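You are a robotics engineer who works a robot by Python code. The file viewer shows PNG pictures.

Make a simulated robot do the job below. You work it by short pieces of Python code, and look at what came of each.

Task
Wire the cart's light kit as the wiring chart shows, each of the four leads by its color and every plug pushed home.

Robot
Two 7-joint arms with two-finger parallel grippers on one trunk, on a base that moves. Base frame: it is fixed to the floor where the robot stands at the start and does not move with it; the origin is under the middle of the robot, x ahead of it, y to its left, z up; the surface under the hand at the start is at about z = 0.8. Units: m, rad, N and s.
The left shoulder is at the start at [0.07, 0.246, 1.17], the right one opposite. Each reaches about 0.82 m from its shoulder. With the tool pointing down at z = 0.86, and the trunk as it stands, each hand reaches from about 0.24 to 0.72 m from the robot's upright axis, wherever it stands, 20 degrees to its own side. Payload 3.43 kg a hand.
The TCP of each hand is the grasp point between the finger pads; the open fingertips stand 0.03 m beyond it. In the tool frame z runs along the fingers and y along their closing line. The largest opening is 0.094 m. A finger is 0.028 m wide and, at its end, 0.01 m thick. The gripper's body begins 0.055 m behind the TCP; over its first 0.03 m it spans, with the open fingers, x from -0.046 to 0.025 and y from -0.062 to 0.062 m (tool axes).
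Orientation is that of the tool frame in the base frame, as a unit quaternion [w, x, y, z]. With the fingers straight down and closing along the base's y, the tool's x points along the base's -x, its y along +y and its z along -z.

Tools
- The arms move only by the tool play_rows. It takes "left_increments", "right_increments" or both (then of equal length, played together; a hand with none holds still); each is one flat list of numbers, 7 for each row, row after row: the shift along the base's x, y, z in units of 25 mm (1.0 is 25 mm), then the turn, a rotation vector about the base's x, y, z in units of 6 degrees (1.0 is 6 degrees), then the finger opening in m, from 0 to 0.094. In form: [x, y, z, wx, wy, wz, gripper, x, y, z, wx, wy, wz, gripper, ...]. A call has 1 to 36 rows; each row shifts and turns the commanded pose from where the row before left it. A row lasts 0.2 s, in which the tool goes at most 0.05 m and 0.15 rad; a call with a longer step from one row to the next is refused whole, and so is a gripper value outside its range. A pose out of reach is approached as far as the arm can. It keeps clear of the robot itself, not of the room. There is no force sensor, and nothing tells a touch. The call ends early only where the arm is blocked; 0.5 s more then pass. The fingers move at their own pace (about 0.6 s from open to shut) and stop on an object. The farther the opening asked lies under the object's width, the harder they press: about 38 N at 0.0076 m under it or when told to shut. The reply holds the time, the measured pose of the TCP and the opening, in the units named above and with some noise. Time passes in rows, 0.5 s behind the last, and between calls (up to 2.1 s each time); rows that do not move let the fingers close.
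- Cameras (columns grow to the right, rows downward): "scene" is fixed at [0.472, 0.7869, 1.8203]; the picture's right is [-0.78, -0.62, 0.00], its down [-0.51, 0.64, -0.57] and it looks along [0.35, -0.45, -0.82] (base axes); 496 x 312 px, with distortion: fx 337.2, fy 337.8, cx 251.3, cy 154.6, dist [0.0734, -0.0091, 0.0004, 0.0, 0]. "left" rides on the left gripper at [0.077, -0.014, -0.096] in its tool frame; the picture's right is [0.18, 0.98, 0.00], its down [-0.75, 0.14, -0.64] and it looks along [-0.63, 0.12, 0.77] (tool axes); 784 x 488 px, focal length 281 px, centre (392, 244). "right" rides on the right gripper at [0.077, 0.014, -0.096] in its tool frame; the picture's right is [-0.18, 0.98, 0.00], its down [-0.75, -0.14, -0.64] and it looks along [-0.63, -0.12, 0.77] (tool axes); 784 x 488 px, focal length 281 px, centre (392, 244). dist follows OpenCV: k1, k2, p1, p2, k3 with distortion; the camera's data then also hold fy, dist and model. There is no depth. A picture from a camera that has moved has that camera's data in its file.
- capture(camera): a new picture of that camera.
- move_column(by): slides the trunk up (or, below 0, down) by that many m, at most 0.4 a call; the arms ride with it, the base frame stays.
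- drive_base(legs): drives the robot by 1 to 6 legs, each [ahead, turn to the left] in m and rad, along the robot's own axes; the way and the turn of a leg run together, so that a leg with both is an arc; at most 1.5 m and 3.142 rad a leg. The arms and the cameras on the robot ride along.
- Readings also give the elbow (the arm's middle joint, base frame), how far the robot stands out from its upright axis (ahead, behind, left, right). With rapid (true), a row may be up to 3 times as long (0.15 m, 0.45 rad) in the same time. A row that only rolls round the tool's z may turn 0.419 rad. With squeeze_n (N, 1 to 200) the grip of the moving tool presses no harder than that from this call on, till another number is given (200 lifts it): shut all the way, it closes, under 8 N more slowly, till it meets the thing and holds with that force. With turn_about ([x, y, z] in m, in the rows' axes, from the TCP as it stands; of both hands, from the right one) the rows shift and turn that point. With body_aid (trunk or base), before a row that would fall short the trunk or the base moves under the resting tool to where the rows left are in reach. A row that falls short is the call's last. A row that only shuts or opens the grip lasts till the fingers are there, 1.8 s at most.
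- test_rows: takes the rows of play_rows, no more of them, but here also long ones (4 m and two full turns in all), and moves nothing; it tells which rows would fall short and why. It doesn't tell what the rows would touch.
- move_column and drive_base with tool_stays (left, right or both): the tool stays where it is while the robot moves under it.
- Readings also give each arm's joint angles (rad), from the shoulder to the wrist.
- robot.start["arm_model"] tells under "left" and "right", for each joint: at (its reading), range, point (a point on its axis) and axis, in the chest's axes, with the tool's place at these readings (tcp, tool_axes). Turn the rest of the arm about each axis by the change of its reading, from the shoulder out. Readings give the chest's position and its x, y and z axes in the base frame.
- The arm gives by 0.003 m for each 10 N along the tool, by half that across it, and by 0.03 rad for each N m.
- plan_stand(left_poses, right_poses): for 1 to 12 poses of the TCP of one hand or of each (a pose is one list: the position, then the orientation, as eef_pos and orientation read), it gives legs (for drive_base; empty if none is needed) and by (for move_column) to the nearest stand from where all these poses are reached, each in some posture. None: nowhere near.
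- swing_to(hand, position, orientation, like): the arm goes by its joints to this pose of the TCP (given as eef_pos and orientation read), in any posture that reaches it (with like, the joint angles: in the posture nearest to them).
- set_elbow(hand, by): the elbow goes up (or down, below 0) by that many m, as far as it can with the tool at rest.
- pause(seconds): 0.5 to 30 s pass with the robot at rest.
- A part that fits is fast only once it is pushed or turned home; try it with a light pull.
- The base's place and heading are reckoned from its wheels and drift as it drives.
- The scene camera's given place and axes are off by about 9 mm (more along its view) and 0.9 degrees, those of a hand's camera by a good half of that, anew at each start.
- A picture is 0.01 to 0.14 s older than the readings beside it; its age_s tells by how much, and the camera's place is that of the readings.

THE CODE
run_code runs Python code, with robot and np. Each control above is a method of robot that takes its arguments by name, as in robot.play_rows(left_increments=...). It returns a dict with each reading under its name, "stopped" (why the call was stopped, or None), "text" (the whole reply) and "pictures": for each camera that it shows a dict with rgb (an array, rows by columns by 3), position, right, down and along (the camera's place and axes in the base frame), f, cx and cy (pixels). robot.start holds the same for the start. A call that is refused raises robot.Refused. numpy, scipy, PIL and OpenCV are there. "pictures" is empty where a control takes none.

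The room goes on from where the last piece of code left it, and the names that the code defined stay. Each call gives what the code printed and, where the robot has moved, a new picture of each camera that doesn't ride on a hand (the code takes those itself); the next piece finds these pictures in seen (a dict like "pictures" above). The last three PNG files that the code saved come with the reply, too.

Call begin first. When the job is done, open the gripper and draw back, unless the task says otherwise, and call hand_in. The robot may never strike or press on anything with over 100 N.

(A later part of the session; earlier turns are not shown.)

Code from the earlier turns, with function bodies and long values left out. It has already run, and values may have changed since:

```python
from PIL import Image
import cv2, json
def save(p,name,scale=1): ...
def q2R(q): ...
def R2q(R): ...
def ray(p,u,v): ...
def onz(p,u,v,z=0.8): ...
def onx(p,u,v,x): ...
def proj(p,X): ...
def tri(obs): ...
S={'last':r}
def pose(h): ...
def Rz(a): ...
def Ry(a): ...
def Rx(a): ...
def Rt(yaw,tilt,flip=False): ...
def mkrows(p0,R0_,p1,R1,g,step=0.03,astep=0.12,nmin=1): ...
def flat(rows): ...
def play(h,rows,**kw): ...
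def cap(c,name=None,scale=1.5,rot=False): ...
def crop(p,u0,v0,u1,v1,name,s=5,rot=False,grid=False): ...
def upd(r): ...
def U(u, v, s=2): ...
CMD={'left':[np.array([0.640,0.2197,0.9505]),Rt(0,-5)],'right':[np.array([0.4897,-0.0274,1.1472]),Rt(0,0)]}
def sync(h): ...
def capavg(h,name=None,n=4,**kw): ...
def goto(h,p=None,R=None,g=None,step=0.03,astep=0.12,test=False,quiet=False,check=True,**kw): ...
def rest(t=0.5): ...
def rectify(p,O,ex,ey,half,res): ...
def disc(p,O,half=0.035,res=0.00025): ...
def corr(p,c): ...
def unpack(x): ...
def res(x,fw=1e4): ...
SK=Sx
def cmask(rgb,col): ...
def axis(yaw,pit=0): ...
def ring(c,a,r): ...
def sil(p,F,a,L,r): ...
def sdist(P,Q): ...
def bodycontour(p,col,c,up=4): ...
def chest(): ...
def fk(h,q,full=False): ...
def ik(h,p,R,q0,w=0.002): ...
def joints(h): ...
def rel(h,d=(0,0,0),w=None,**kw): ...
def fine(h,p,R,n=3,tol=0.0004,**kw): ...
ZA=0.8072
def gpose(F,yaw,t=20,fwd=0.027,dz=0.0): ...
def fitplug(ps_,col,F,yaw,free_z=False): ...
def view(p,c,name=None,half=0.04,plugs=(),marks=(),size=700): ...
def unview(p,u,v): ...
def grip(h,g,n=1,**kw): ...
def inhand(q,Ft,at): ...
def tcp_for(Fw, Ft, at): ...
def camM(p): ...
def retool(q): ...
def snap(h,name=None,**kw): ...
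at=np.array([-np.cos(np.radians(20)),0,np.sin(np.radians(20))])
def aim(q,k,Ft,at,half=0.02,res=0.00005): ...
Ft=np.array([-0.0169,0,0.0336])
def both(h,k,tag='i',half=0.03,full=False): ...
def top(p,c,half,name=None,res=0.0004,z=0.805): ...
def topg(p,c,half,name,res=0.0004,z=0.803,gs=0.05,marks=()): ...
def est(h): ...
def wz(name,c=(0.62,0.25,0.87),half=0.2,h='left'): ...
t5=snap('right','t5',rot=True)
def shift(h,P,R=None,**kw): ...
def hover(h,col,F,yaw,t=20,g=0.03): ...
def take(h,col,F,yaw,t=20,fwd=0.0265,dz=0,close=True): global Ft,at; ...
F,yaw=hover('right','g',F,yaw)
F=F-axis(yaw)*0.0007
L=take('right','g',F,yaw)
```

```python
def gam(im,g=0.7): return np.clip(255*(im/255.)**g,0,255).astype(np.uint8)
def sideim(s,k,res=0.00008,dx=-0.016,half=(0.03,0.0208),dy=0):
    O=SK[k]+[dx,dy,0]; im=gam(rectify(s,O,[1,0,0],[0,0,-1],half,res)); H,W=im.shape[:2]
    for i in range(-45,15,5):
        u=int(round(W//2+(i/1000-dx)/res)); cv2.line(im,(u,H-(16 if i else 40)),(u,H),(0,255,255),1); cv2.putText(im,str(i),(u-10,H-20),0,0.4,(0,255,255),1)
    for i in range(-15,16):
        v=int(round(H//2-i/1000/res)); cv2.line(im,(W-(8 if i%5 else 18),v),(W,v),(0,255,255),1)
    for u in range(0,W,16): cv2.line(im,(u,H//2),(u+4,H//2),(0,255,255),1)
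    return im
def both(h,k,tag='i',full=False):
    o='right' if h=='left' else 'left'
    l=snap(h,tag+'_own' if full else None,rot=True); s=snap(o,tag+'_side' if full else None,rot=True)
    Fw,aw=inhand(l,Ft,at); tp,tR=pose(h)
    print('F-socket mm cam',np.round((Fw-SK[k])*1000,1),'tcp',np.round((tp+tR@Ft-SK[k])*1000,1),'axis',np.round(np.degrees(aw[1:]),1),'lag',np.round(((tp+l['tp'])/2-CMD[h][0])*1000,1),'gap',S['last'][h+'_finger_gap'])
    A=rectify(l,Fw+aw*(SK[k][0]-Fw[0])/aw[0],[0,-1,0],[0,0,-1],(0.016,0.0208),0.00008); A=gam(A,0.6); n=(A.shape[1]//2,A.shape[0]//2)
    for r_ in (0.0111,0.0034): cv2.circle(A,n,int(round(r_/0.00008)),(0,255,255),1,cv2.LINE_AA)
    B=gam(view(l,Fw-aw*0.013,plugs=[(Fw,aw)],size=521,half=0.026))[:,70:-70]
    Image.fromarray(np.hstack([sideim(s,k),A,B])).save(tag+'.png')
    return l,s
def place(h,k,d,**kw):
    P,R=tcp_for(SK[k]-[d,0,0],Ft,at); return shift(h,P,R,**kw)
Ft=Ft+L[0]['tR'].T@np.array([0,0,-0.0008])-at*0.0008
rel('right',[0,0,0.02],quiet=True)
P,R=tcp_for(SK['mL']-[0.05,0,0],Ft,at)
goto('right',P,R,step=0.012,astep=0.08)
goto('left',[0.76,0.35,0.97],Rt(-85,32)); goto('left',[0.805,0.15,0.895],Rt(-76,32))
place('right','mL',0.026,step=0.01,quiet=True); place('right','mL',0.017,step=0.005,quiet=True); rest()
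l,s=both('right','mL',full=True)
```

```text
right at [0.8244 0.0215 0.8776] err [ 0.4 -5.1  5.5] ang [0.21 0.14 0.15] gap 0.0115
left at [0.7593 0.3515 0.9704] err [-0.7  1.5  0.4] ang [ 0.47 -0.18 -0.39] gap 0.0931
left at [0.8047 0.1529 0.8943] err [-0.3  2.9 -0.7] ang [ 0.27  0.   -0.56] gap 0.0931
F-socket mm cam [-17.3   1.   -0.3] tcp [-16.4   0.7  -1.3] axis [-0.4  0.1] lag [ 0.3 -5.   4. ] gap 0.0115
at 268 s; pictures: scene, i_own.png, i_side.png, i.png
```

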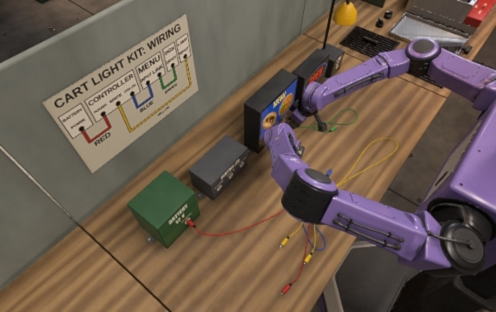

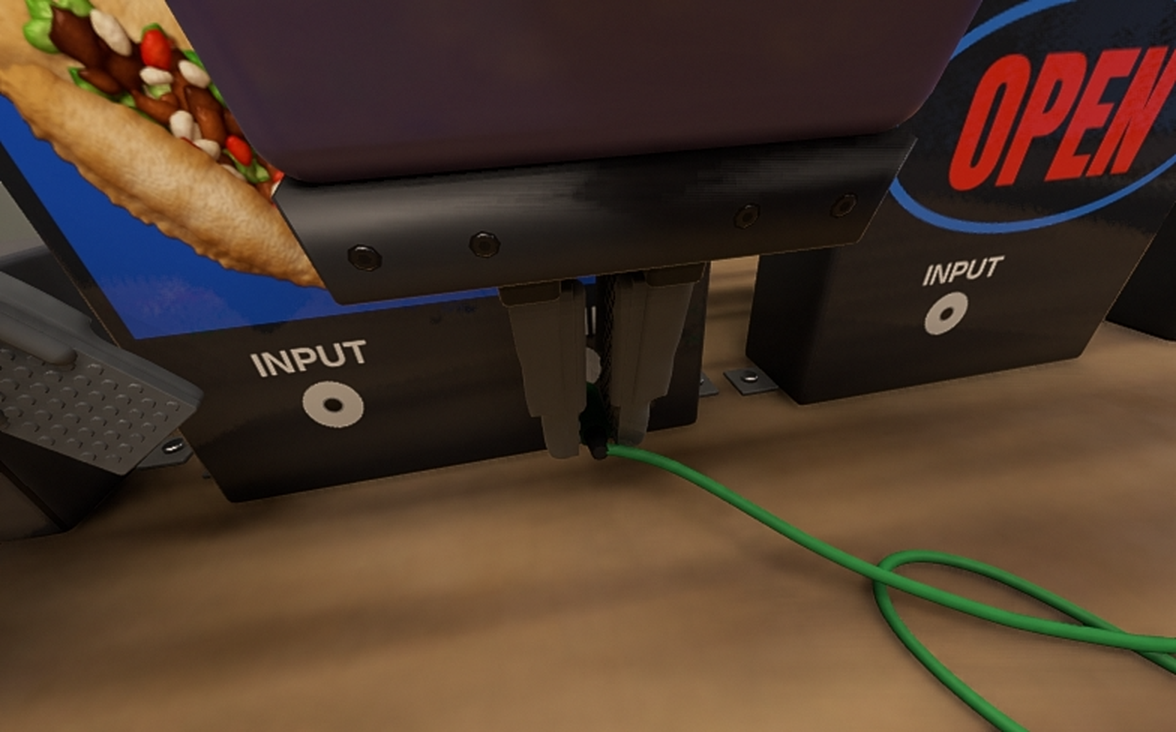

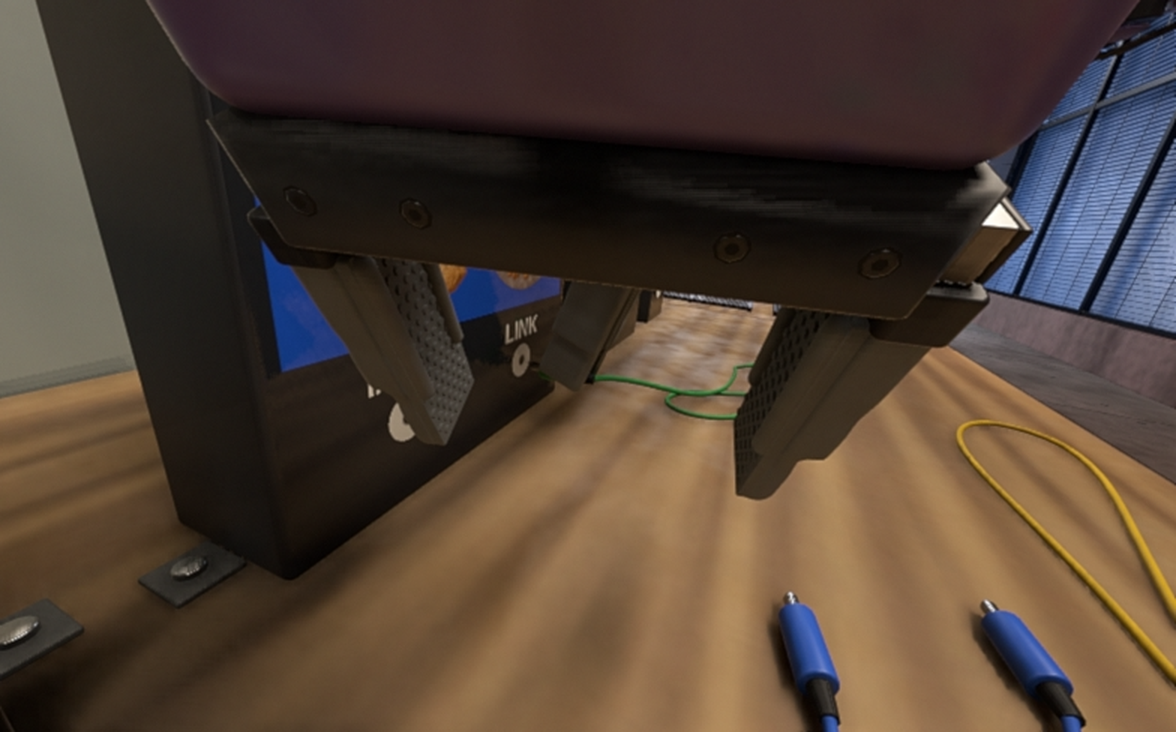

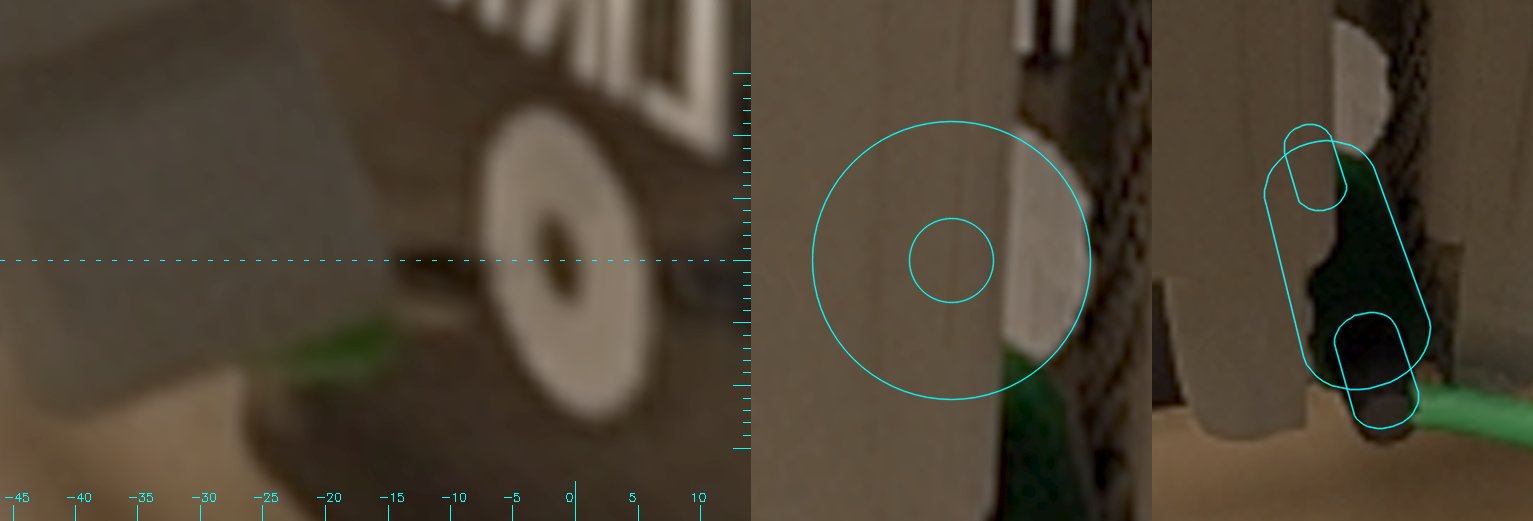

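```python
Ft=Ft+l['tR'].T@np.array([0,0,-0.0007])
rel('right',[0.004,0,0.0018],step=0.002,quiet=True); rest(); l,s=both('right','mL','i1')
```

```text
F-socket mm cam [-13.9   0.3   0.2] tcp [-14.1  -1.1   0.6] axis [-0.5  0.1] lag [-0.9 -6.2  4.1] gap 0.0115
at 270 s; pictures: scene, i1.png
```

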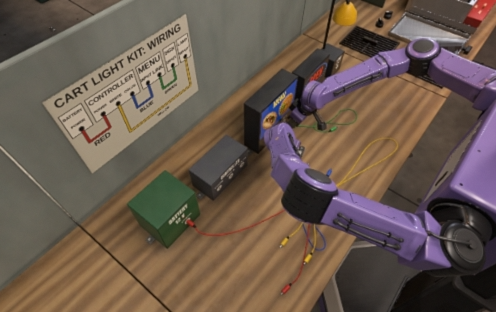

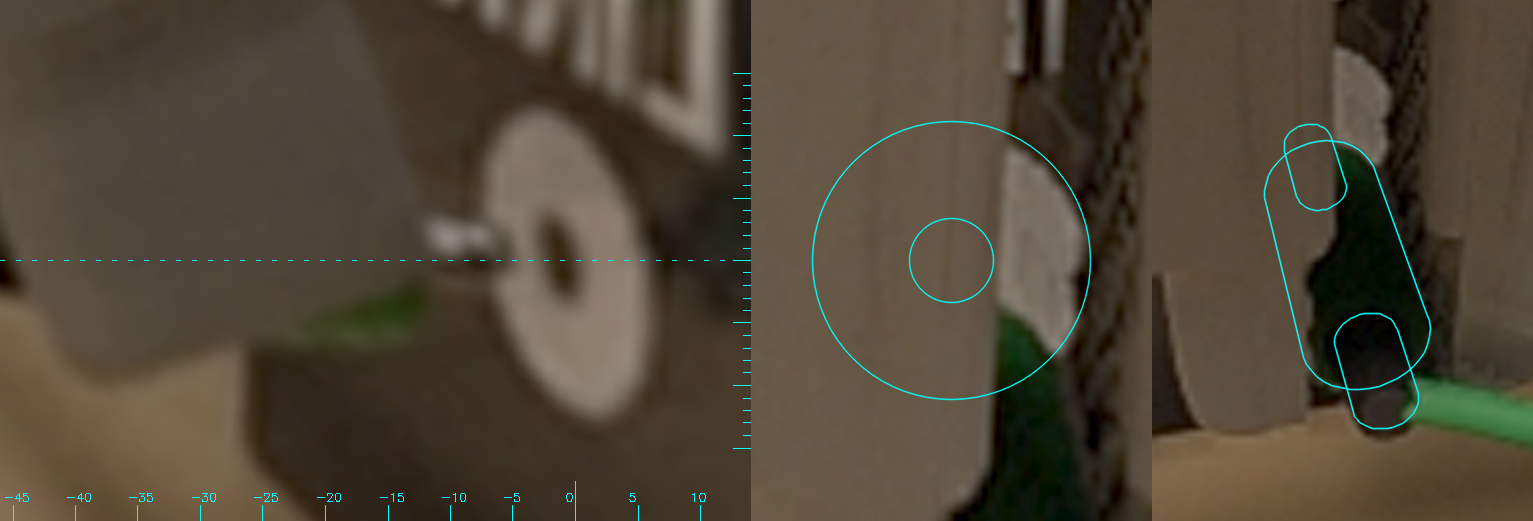

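```python
rel('right',[0.009,0,-0.0005],step=0.0015,quiet=True); l,s=both('right','mL','i1')
```

```text
F-socket mm cam [-7.4  0.7 -0.4] tcp [-7.9  0.9  0.1] axis [-0.6 -0.3] lag [-3.4 -4.9  4.2] gap 0.0115
at 271 s; pictures: scene, i1.png
```

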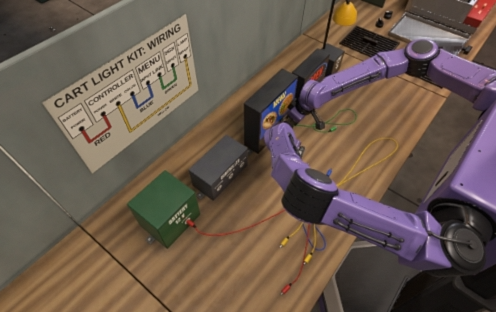

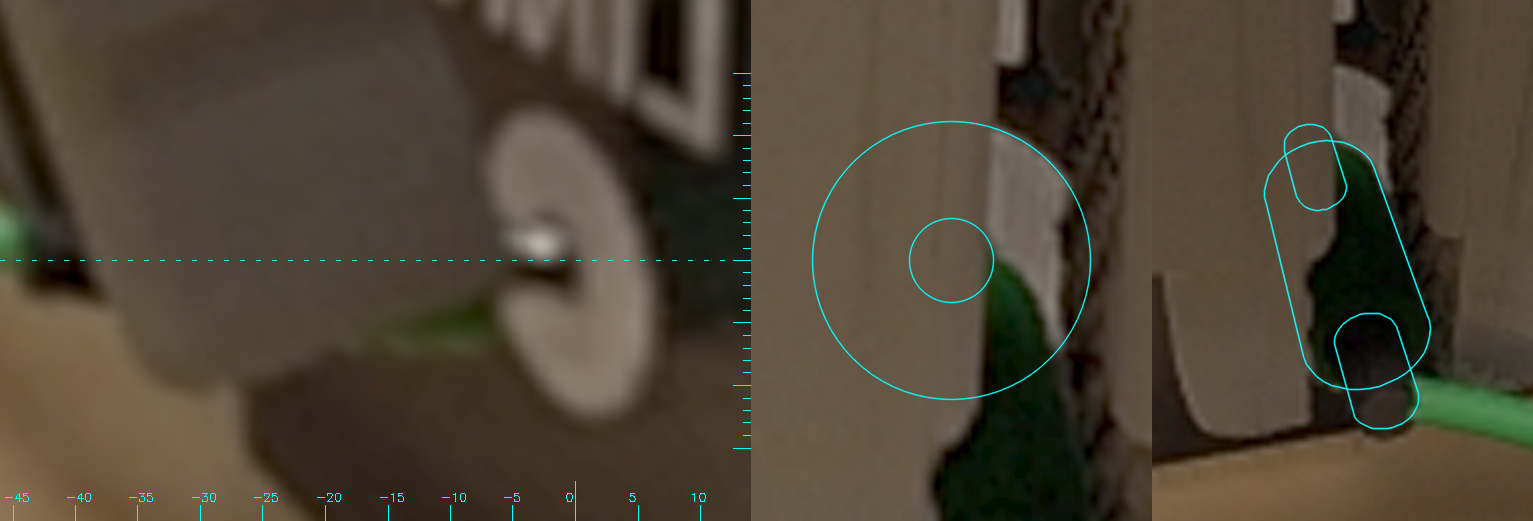

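```python
def push(h,k,n,d=0.003):
    for i in range(n):
        rel(h,[d,0,0],step=0.001,quiet=True); l,s=both(h,k,'i%d'%(i%3+1))
    return l,s
l,s=push('right','mL',3)
```

```text
F-socket mm cam [-6.5  0.4 -0.1] tcp [-6.  -0.1  0.2] axis [-0.6 -0.5] lag [-4.9 -5.5  4.5] gap 0.0115
F-socket mm cam [-1.8 -0.  -0.4] tcp [-3.2  0.1  0.4] axis [-0.5 -0.4] lag [-4.1 -5.7  4.4] gap 0.0115
F-socket mm cam [-0.1  0.4 -0.6] tcp [0.  0.7 0.8] axis [-0.5 -0.6] lag [-4.6 -5.1  4.6] gap 0.0115
at 275 s; pictures: scene, i1.png, i2.png, i3.png
```

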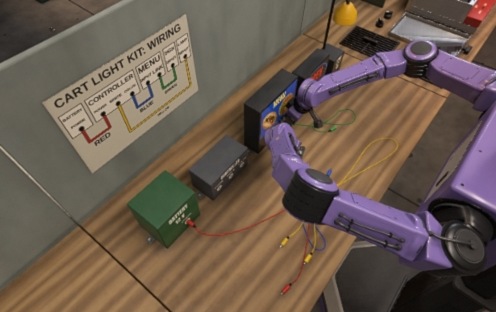

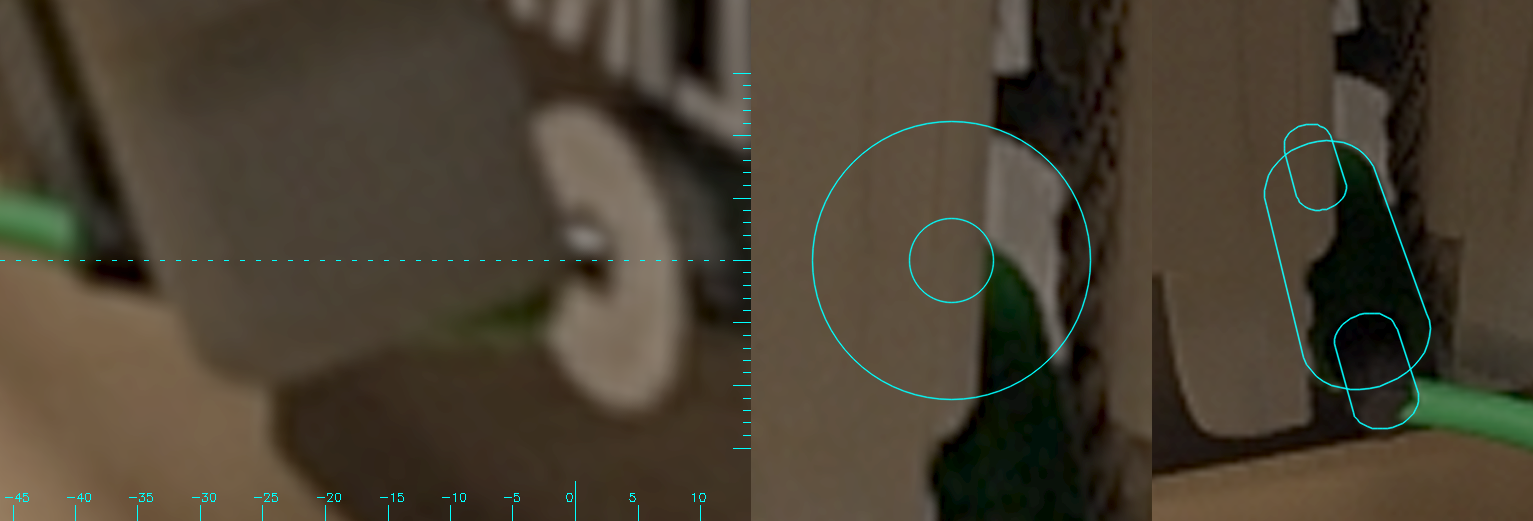

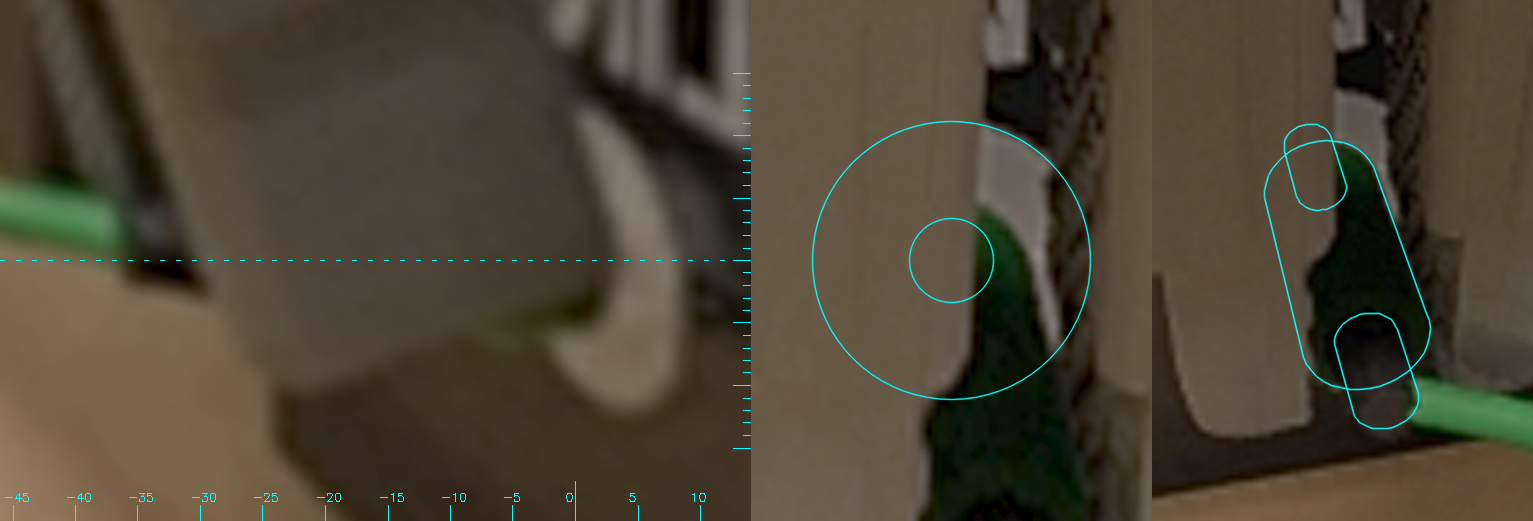

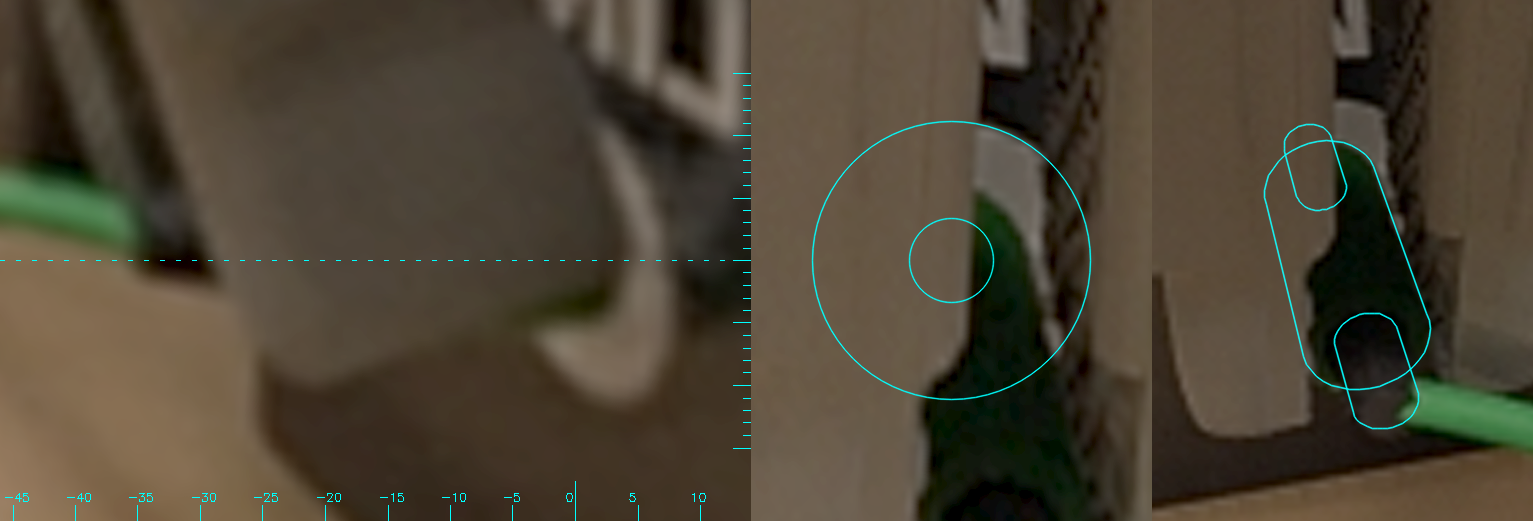

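```python
def finish(h,k,base,g=0.034):
    rel(h,[0.003,0,0],step=0.001,quiet=True); l,s=both(h,k,'i1')
    lag=(est(h)-CMD[h][0])[0]-base
    rel(h,[lag-0.002,0,0],step=0.002,quiet=True); l,s=both(h,k,'i2')
    rel(h,[0.007,0,0],step=0.002,quiet=True); rel(h,[-0.005,0,0],step=0.0025,quiet=True)
    grip(h,g,2)
    rel(h,[-0.008,0,0.008],step=0.004,quiet=True); rel(h,[-0.027,0,0.03],step=0.01,quiet=True); rest()
    o='right' if h=='left' else 'left'
    l=snap(h); s=snap(o)
    Image.fromarray(np.hstack([sideim(s,k),gam(view(l,SK[k]-[0.012,0,0],size=521,half=0.03))])).save('i3.png')
finish('right','mL',-0.0003)
```

```text
F-socket mm cam [-0.6 -0.5  0.6] tcp [0.1 0.7 0.7] axis [-0.5 -0.9] lag [-7.7 -5.6  5.3] gap 0.0115
F-socket mm cam [-1.2 -0.1 -1.1] tcp [0.1 0.8 0.6] axis [-0.7  0. ] lag [ 0.9 -5.3  4. ] gap 0.0115
right gap 0.0345 [0.8745 0.0282 0.8737]
at 283 s; pictures: scene, i1.png, i2.png, i3.png
```

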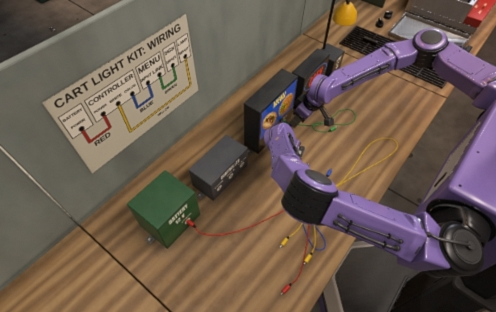

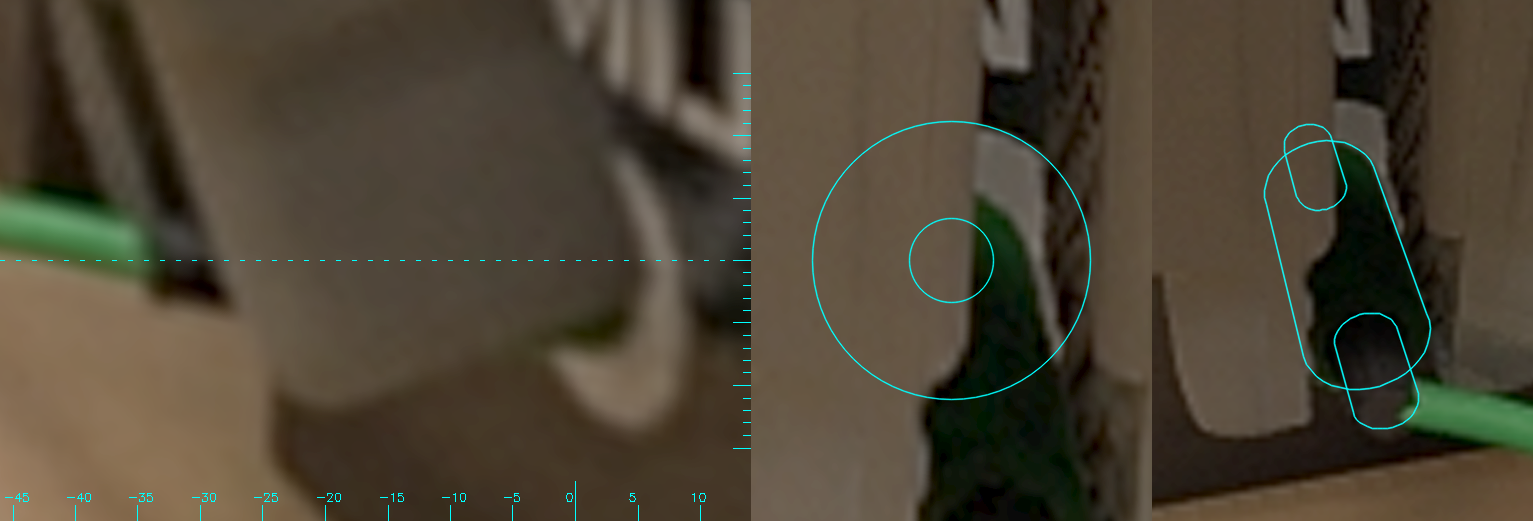

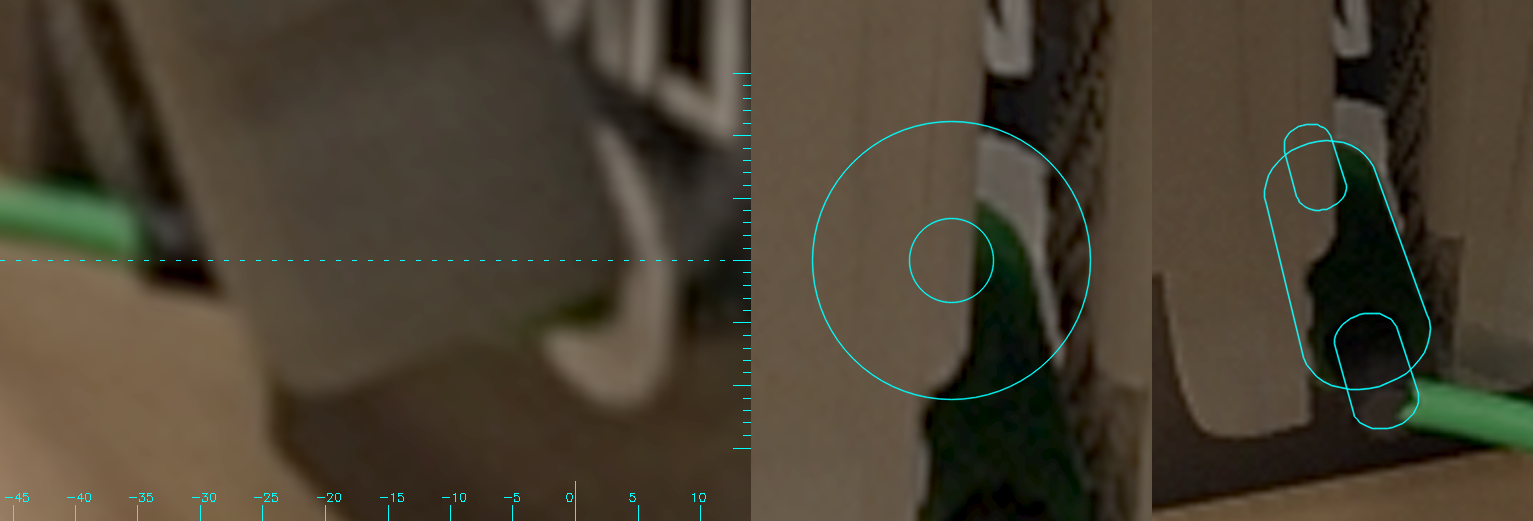

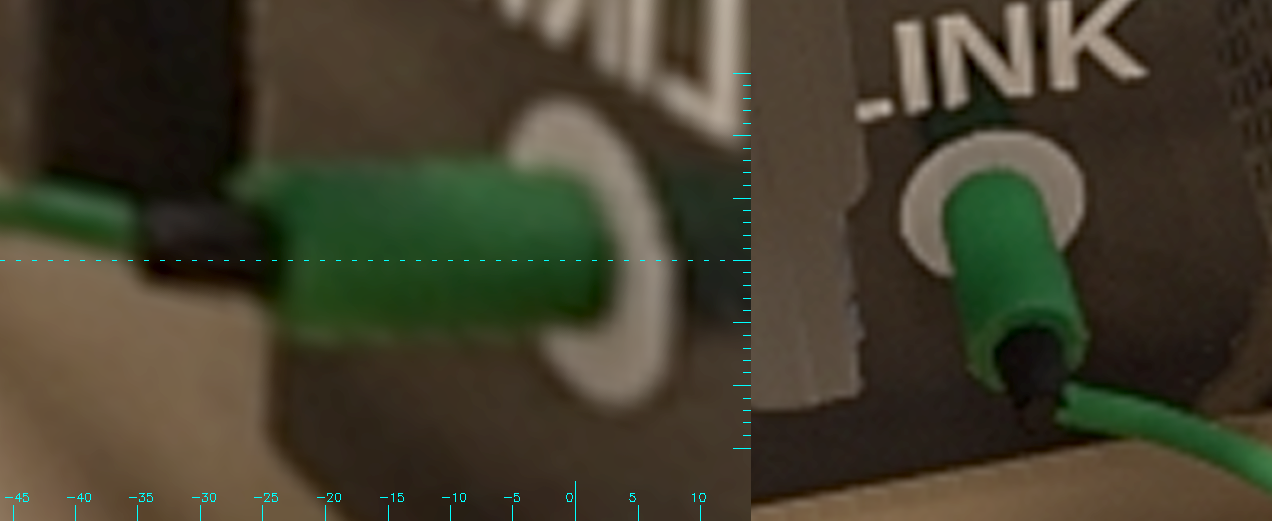

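```python
goto('left',[0.76,0.25,0.96],Rt(-80,32))
goto('right',[0.80,0.0,0.96],Rt(0,15))
goto('right',[0.77,-0.12,0.96],Rt(0,-5),g=0.09); rest()
t5=snap('right','t5',rot=True)
topg(t5,(0.75,-0.12),(0.20,0.12),'top',res=0.0003,z=ZA)
```

```text
left at [0.7617 0.2521 0.9581] err [ 1.7  2.1 -1.9] ang [ 0.12  0.01 -0.29] gap 0.0931
right at [ 0.8    -0.0034  0.9604] err [ 0.  -3.4  0.4] ang [0.2  0.07 0.26] gap 0.0345
right at [ 0.7716 -0.1224  0.9651] err [ 1.6 -2.4  5.1] ang [0.35 0.5  0.21] gap 0.0904
at 287 s; pictures: scene, t5.png, top.png
```

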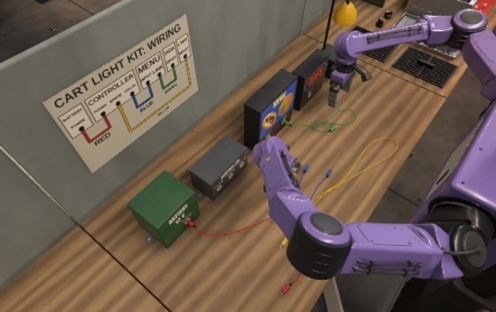

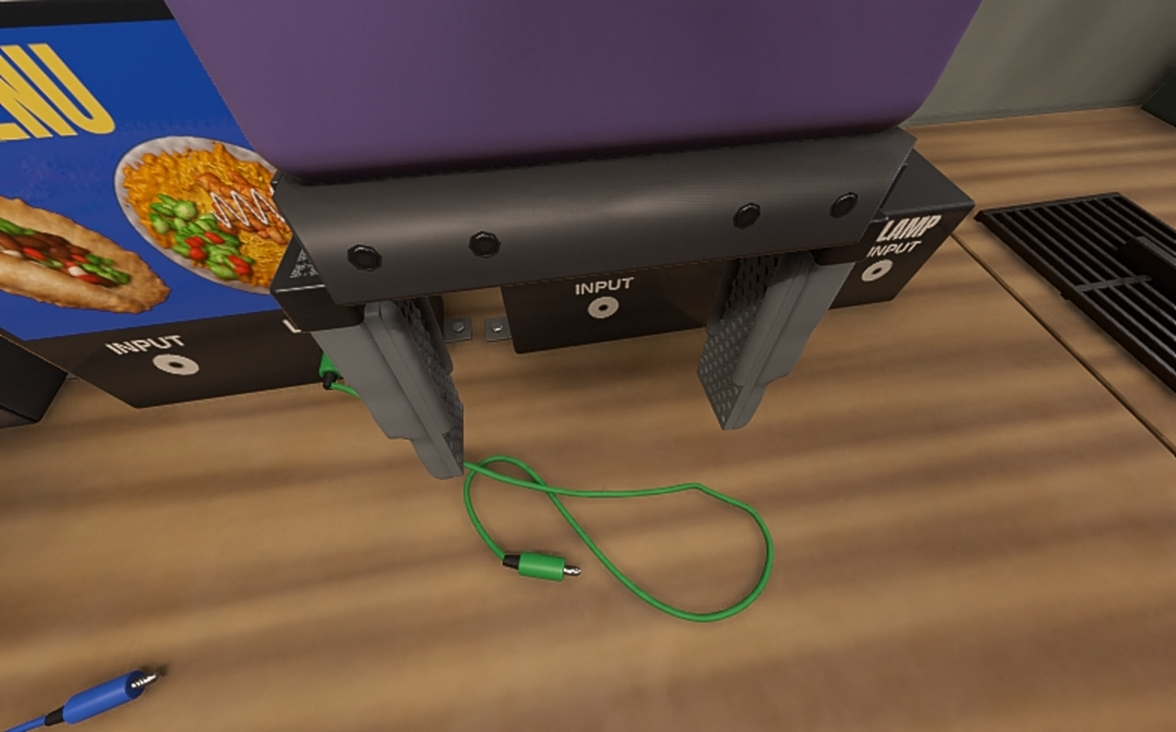

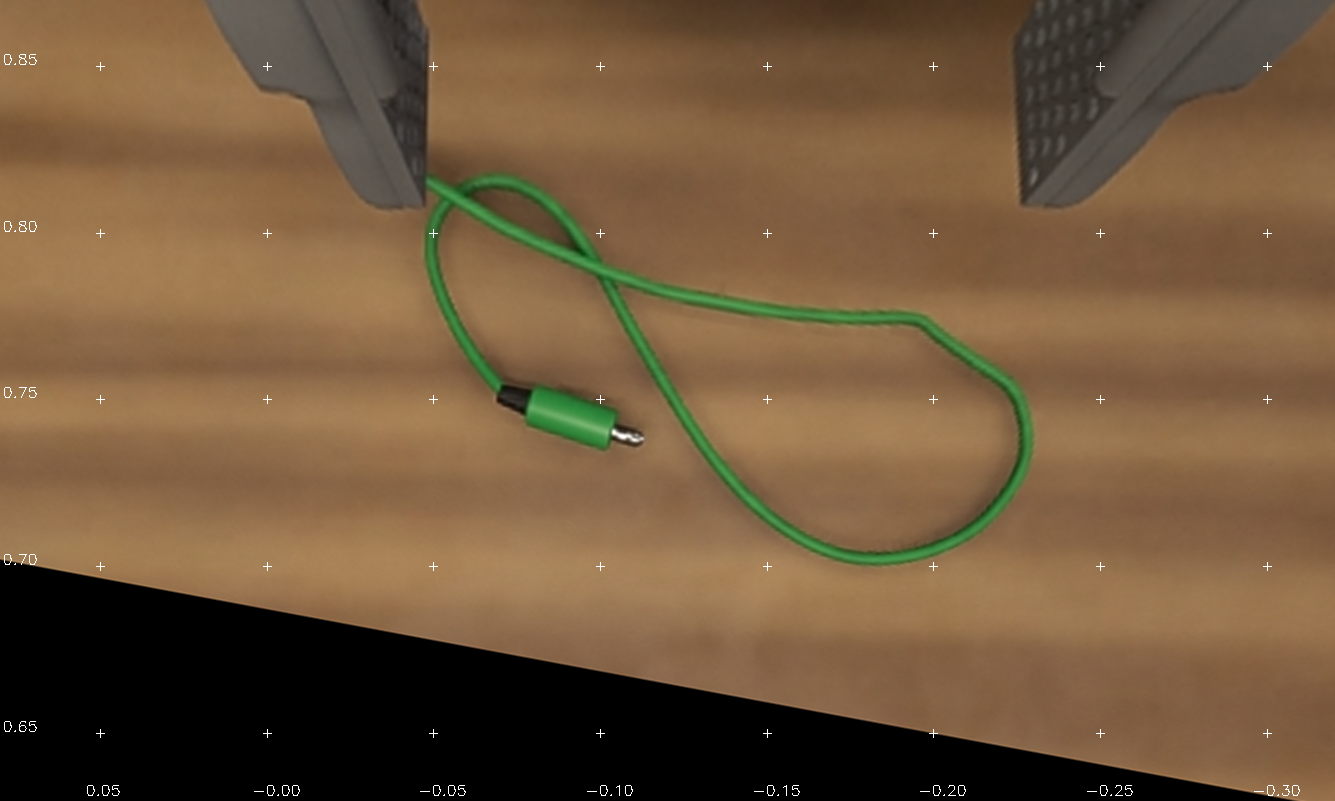

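```python
F,yaw=fitplug([t5],'g',[0.741,-0.103,ZA],-105)
P,R=gpose(F,yaw)
print(joints('right'))
goto('right',P+[0,0,0.07],R,test=True)
q=joints('right')
for q0 in (q,q+[0,0.5,0.3,0,0,0,1.5],q+[0.5,-0.5,-0.5,0,0,0,1.5]):
    print(ik('right',P,R,q0))
```

```text
g F [ 0.741  -0.103   0.8072] yaw -108.5 r 6.13 rms 0.34
[ 1.719  0.819  1.326  1.627 -0.841 -1.805  1.339]
every row is in reach
(array([ 2.0188, -0.0338,  0.3369,  1.5044, -0.499 , -1.0577,  2.992 ]), np.float64(8.837134795045026e-05), np.float64(0.010000000000005116))
(array([ 2.0188, -0.0335,  0.337 ,  1.5044, -0.4991, -1.0578,  2.992 ]), np.float64(0.00011418724558397547), np.float64(0.010000000000000231))
(array([ 2.019 , -0.0341,  0.3366,  1.5045, -0.4987, -1.0574,  2.992 ]), np.float64(5.110315381386087e-05), np.float64(0.010013372061923764))
at 287 s; pictures: scene
```

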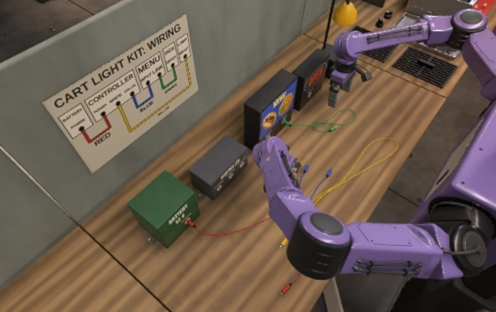

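```python
goto('left',[0.76,0.32,0.97],Rt(-80,32))
F,yaw=hover('right','g',F,yaw,g=0.028); print(joints('right'))
```

```text
left at [0.7591 0.3192 0.9677] err [-0.9 -0.8 -2.3] ang [ 0.12 -0.04 -0.45] gap 0.0931
g F [ 0.7399 -0.1035  0.8072] yaw -109.4 r 5.92 rms 1.44
g F [ 0.7412 -0.1042  0.8072] yaw -109.0 r 5.83 rms 1.19
g F [ 0.7396 -0.105   0.8072] yaw -111.2 r 5.43 rms 1.42
[ 2.115 -0.054  0.304  1.559 -0.403 -1.054  2.941]
at 295 s; pictures: scene, h1.png, h2.png, v.png
```

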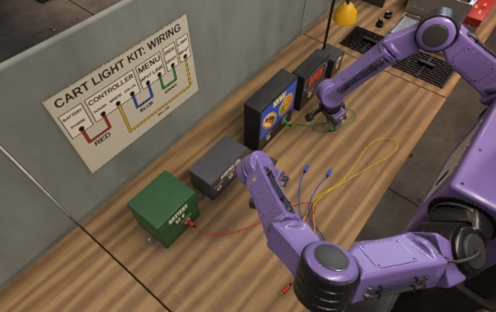

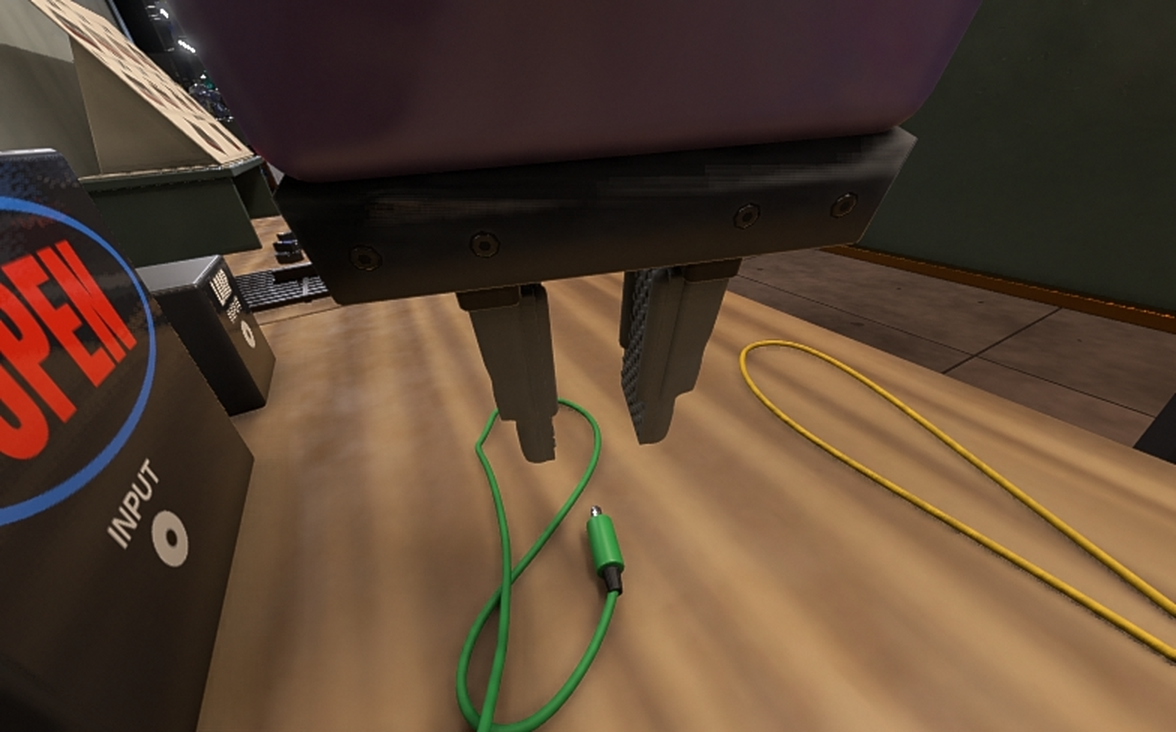

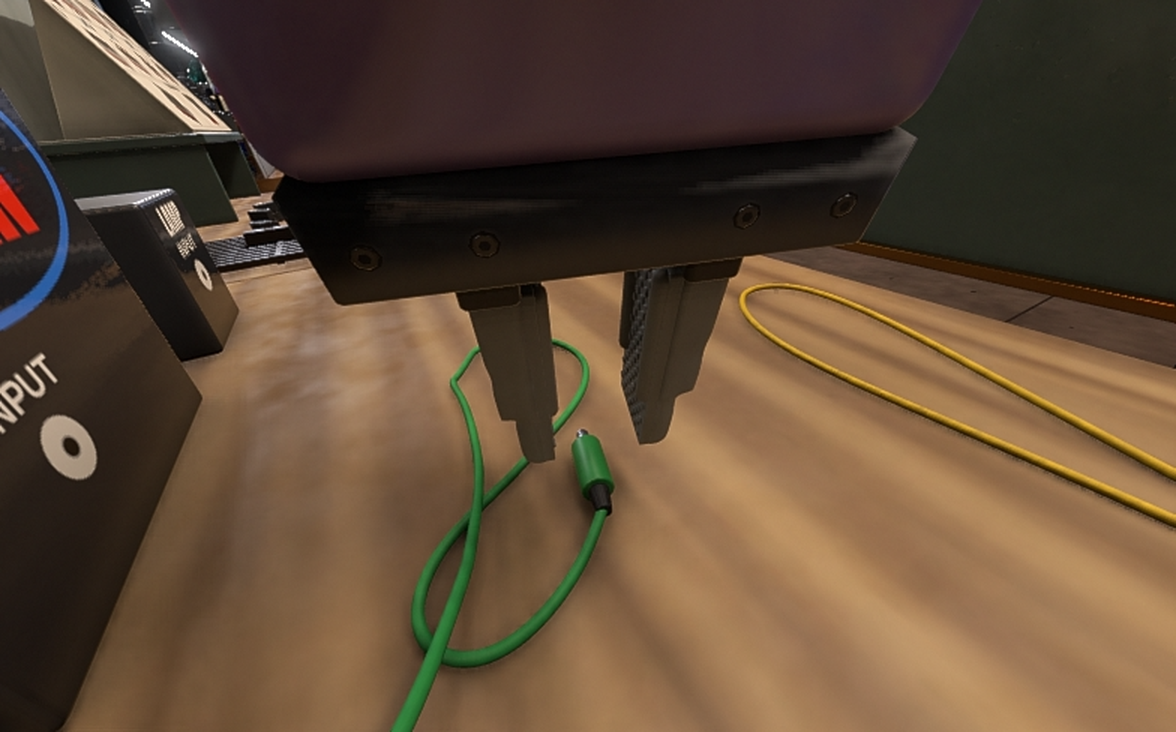

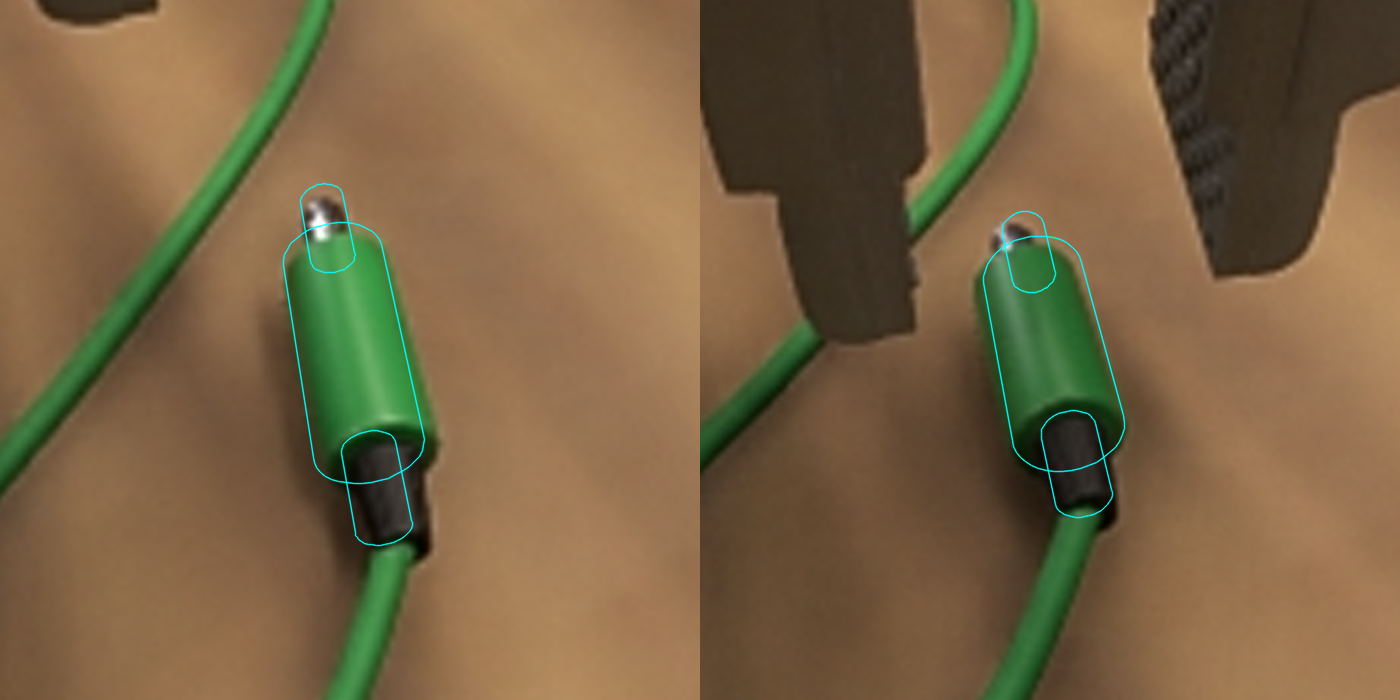

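```python
F=np.array([0.7408,-0.1033,ZA]); yaw=-108.7
L=take('right','g',F,yaw)
```

```text
grasp err [-1.1  1.  -1.3]
grasp err [-1.1 -1.4  0.1]
g F [ 0.7371 -0.1093  0.8072] yaw -106.8 r 3.46 rms 0.52
in tool [-0.0207 -0.0016  0.0357] [-0.9388  0.0284  0.3433]
right gap 0.0172 [ 0.7482 -0.0795  0.834 ]
right gap 0.0113 [ 0.7475 -0.0799  0.8339]
right at [ 0.7482 -0.0784  0.8689] err [-0.5 -2.9  3.5] ang [ 0.16 -0.28  0.26] gap 0.0113
at 302 s; pictures: scene, lift.png, v.png
```

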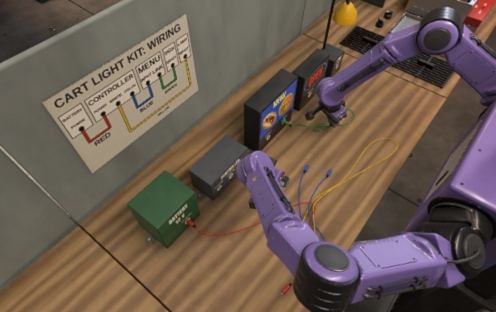

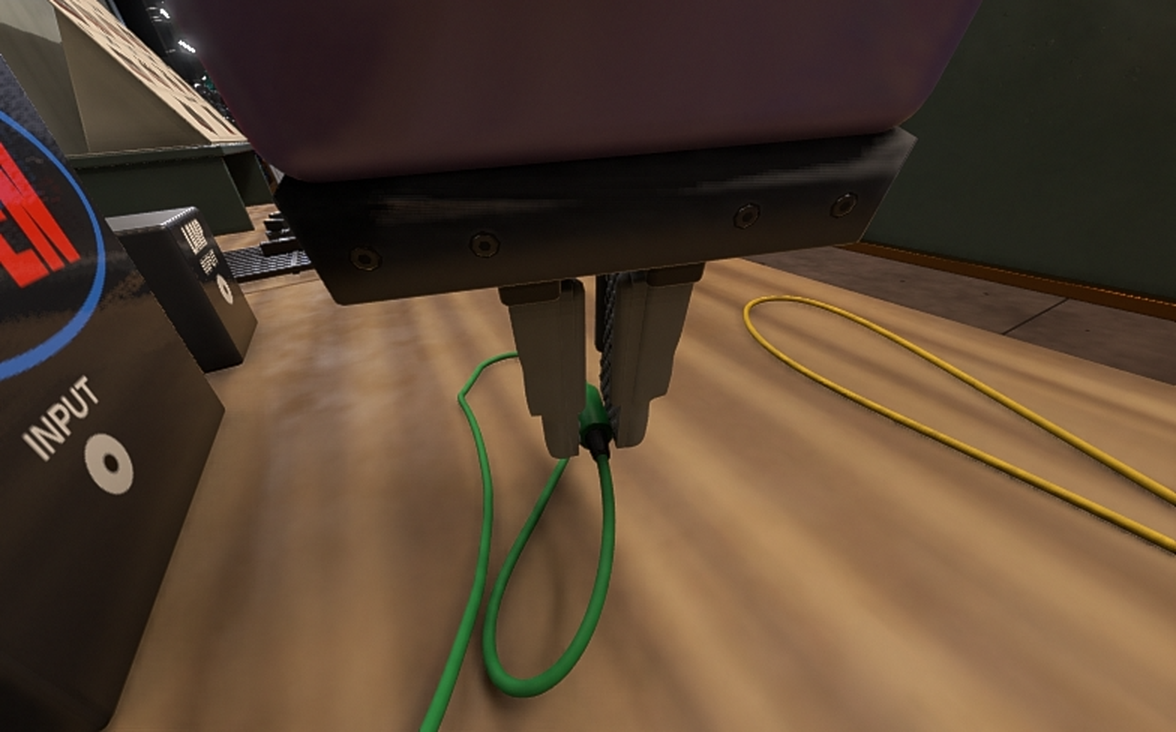

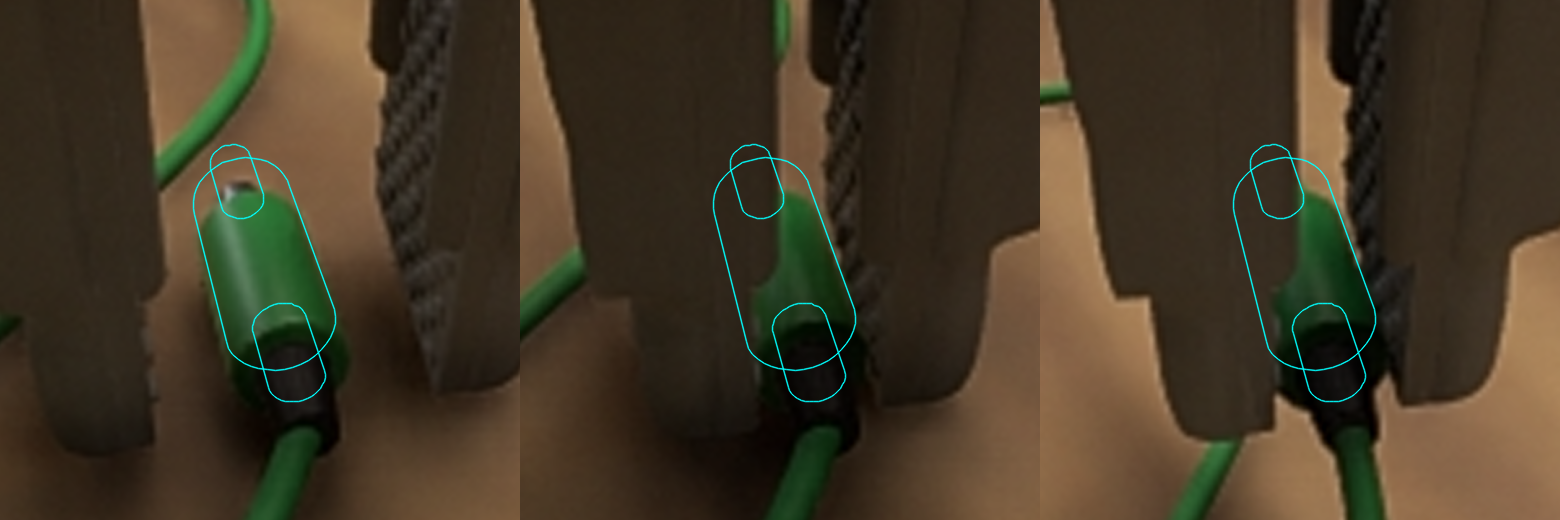

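```python
AT20=np.array([-np.cos(np.radians(20)),0,np.sin(np.radians(20))])
Ft=np.array([-0.0164,0,0.0349]); at=AT20.copy()
goto('right',[0.75,-0.11,0.90],Rt(-60,20),step=0.012,astep=0.08)
P,R=tcp_for(SK['sg']-[0.05,0,0],Ft,at)
goto('right',P,R,step=0.012,astep=0.08)
for Pl,Rl in (([0.805,-0.03,0.91],Rt(-76,32)),([0.79,0.0,0.91],Rt(-72,32)),([0.78,0.03,0.91],Rt(-70,32)),([0.77,0.06,0.91],Rt(-70,32))):
    if goto('left',Pl,Rl,test=True): break
goto('left',Pl,Rl)
place('right','sg',0.026,step=0.01,quiet=True); place('right','sg',0.016,step=0.005,quiet=True); rest()
l,s=both('right','sg',full=True)
```

```text
right at [ 0.7496 -0.1144  0.9038] err [-0.4 -4.4  3.8] ang [0.34 0.01 0.24] gap 0.0113
right at [ 0.8256 -0.1624  0.8765] err [ 2.  -4.2  3.7] ang [0.23 0.3  0.04] gap 0.0113
every row is in reach
left at [ 0.8054 -0.0278  0.9079] err [ 0.4  2.2 -2.1] ang [ 0.08  0.05 -0.32] gap 0.0931
F-socket mm cam [-16.2  -0.4   0.6] tcp [-16.7   0.5   0.6] axis [0.1 0. ] lag [ 0.3 -4.9  4.7] gap 0.0113
at 313 s; pictures: scene, i_own.png, i_side.png, i.png
```

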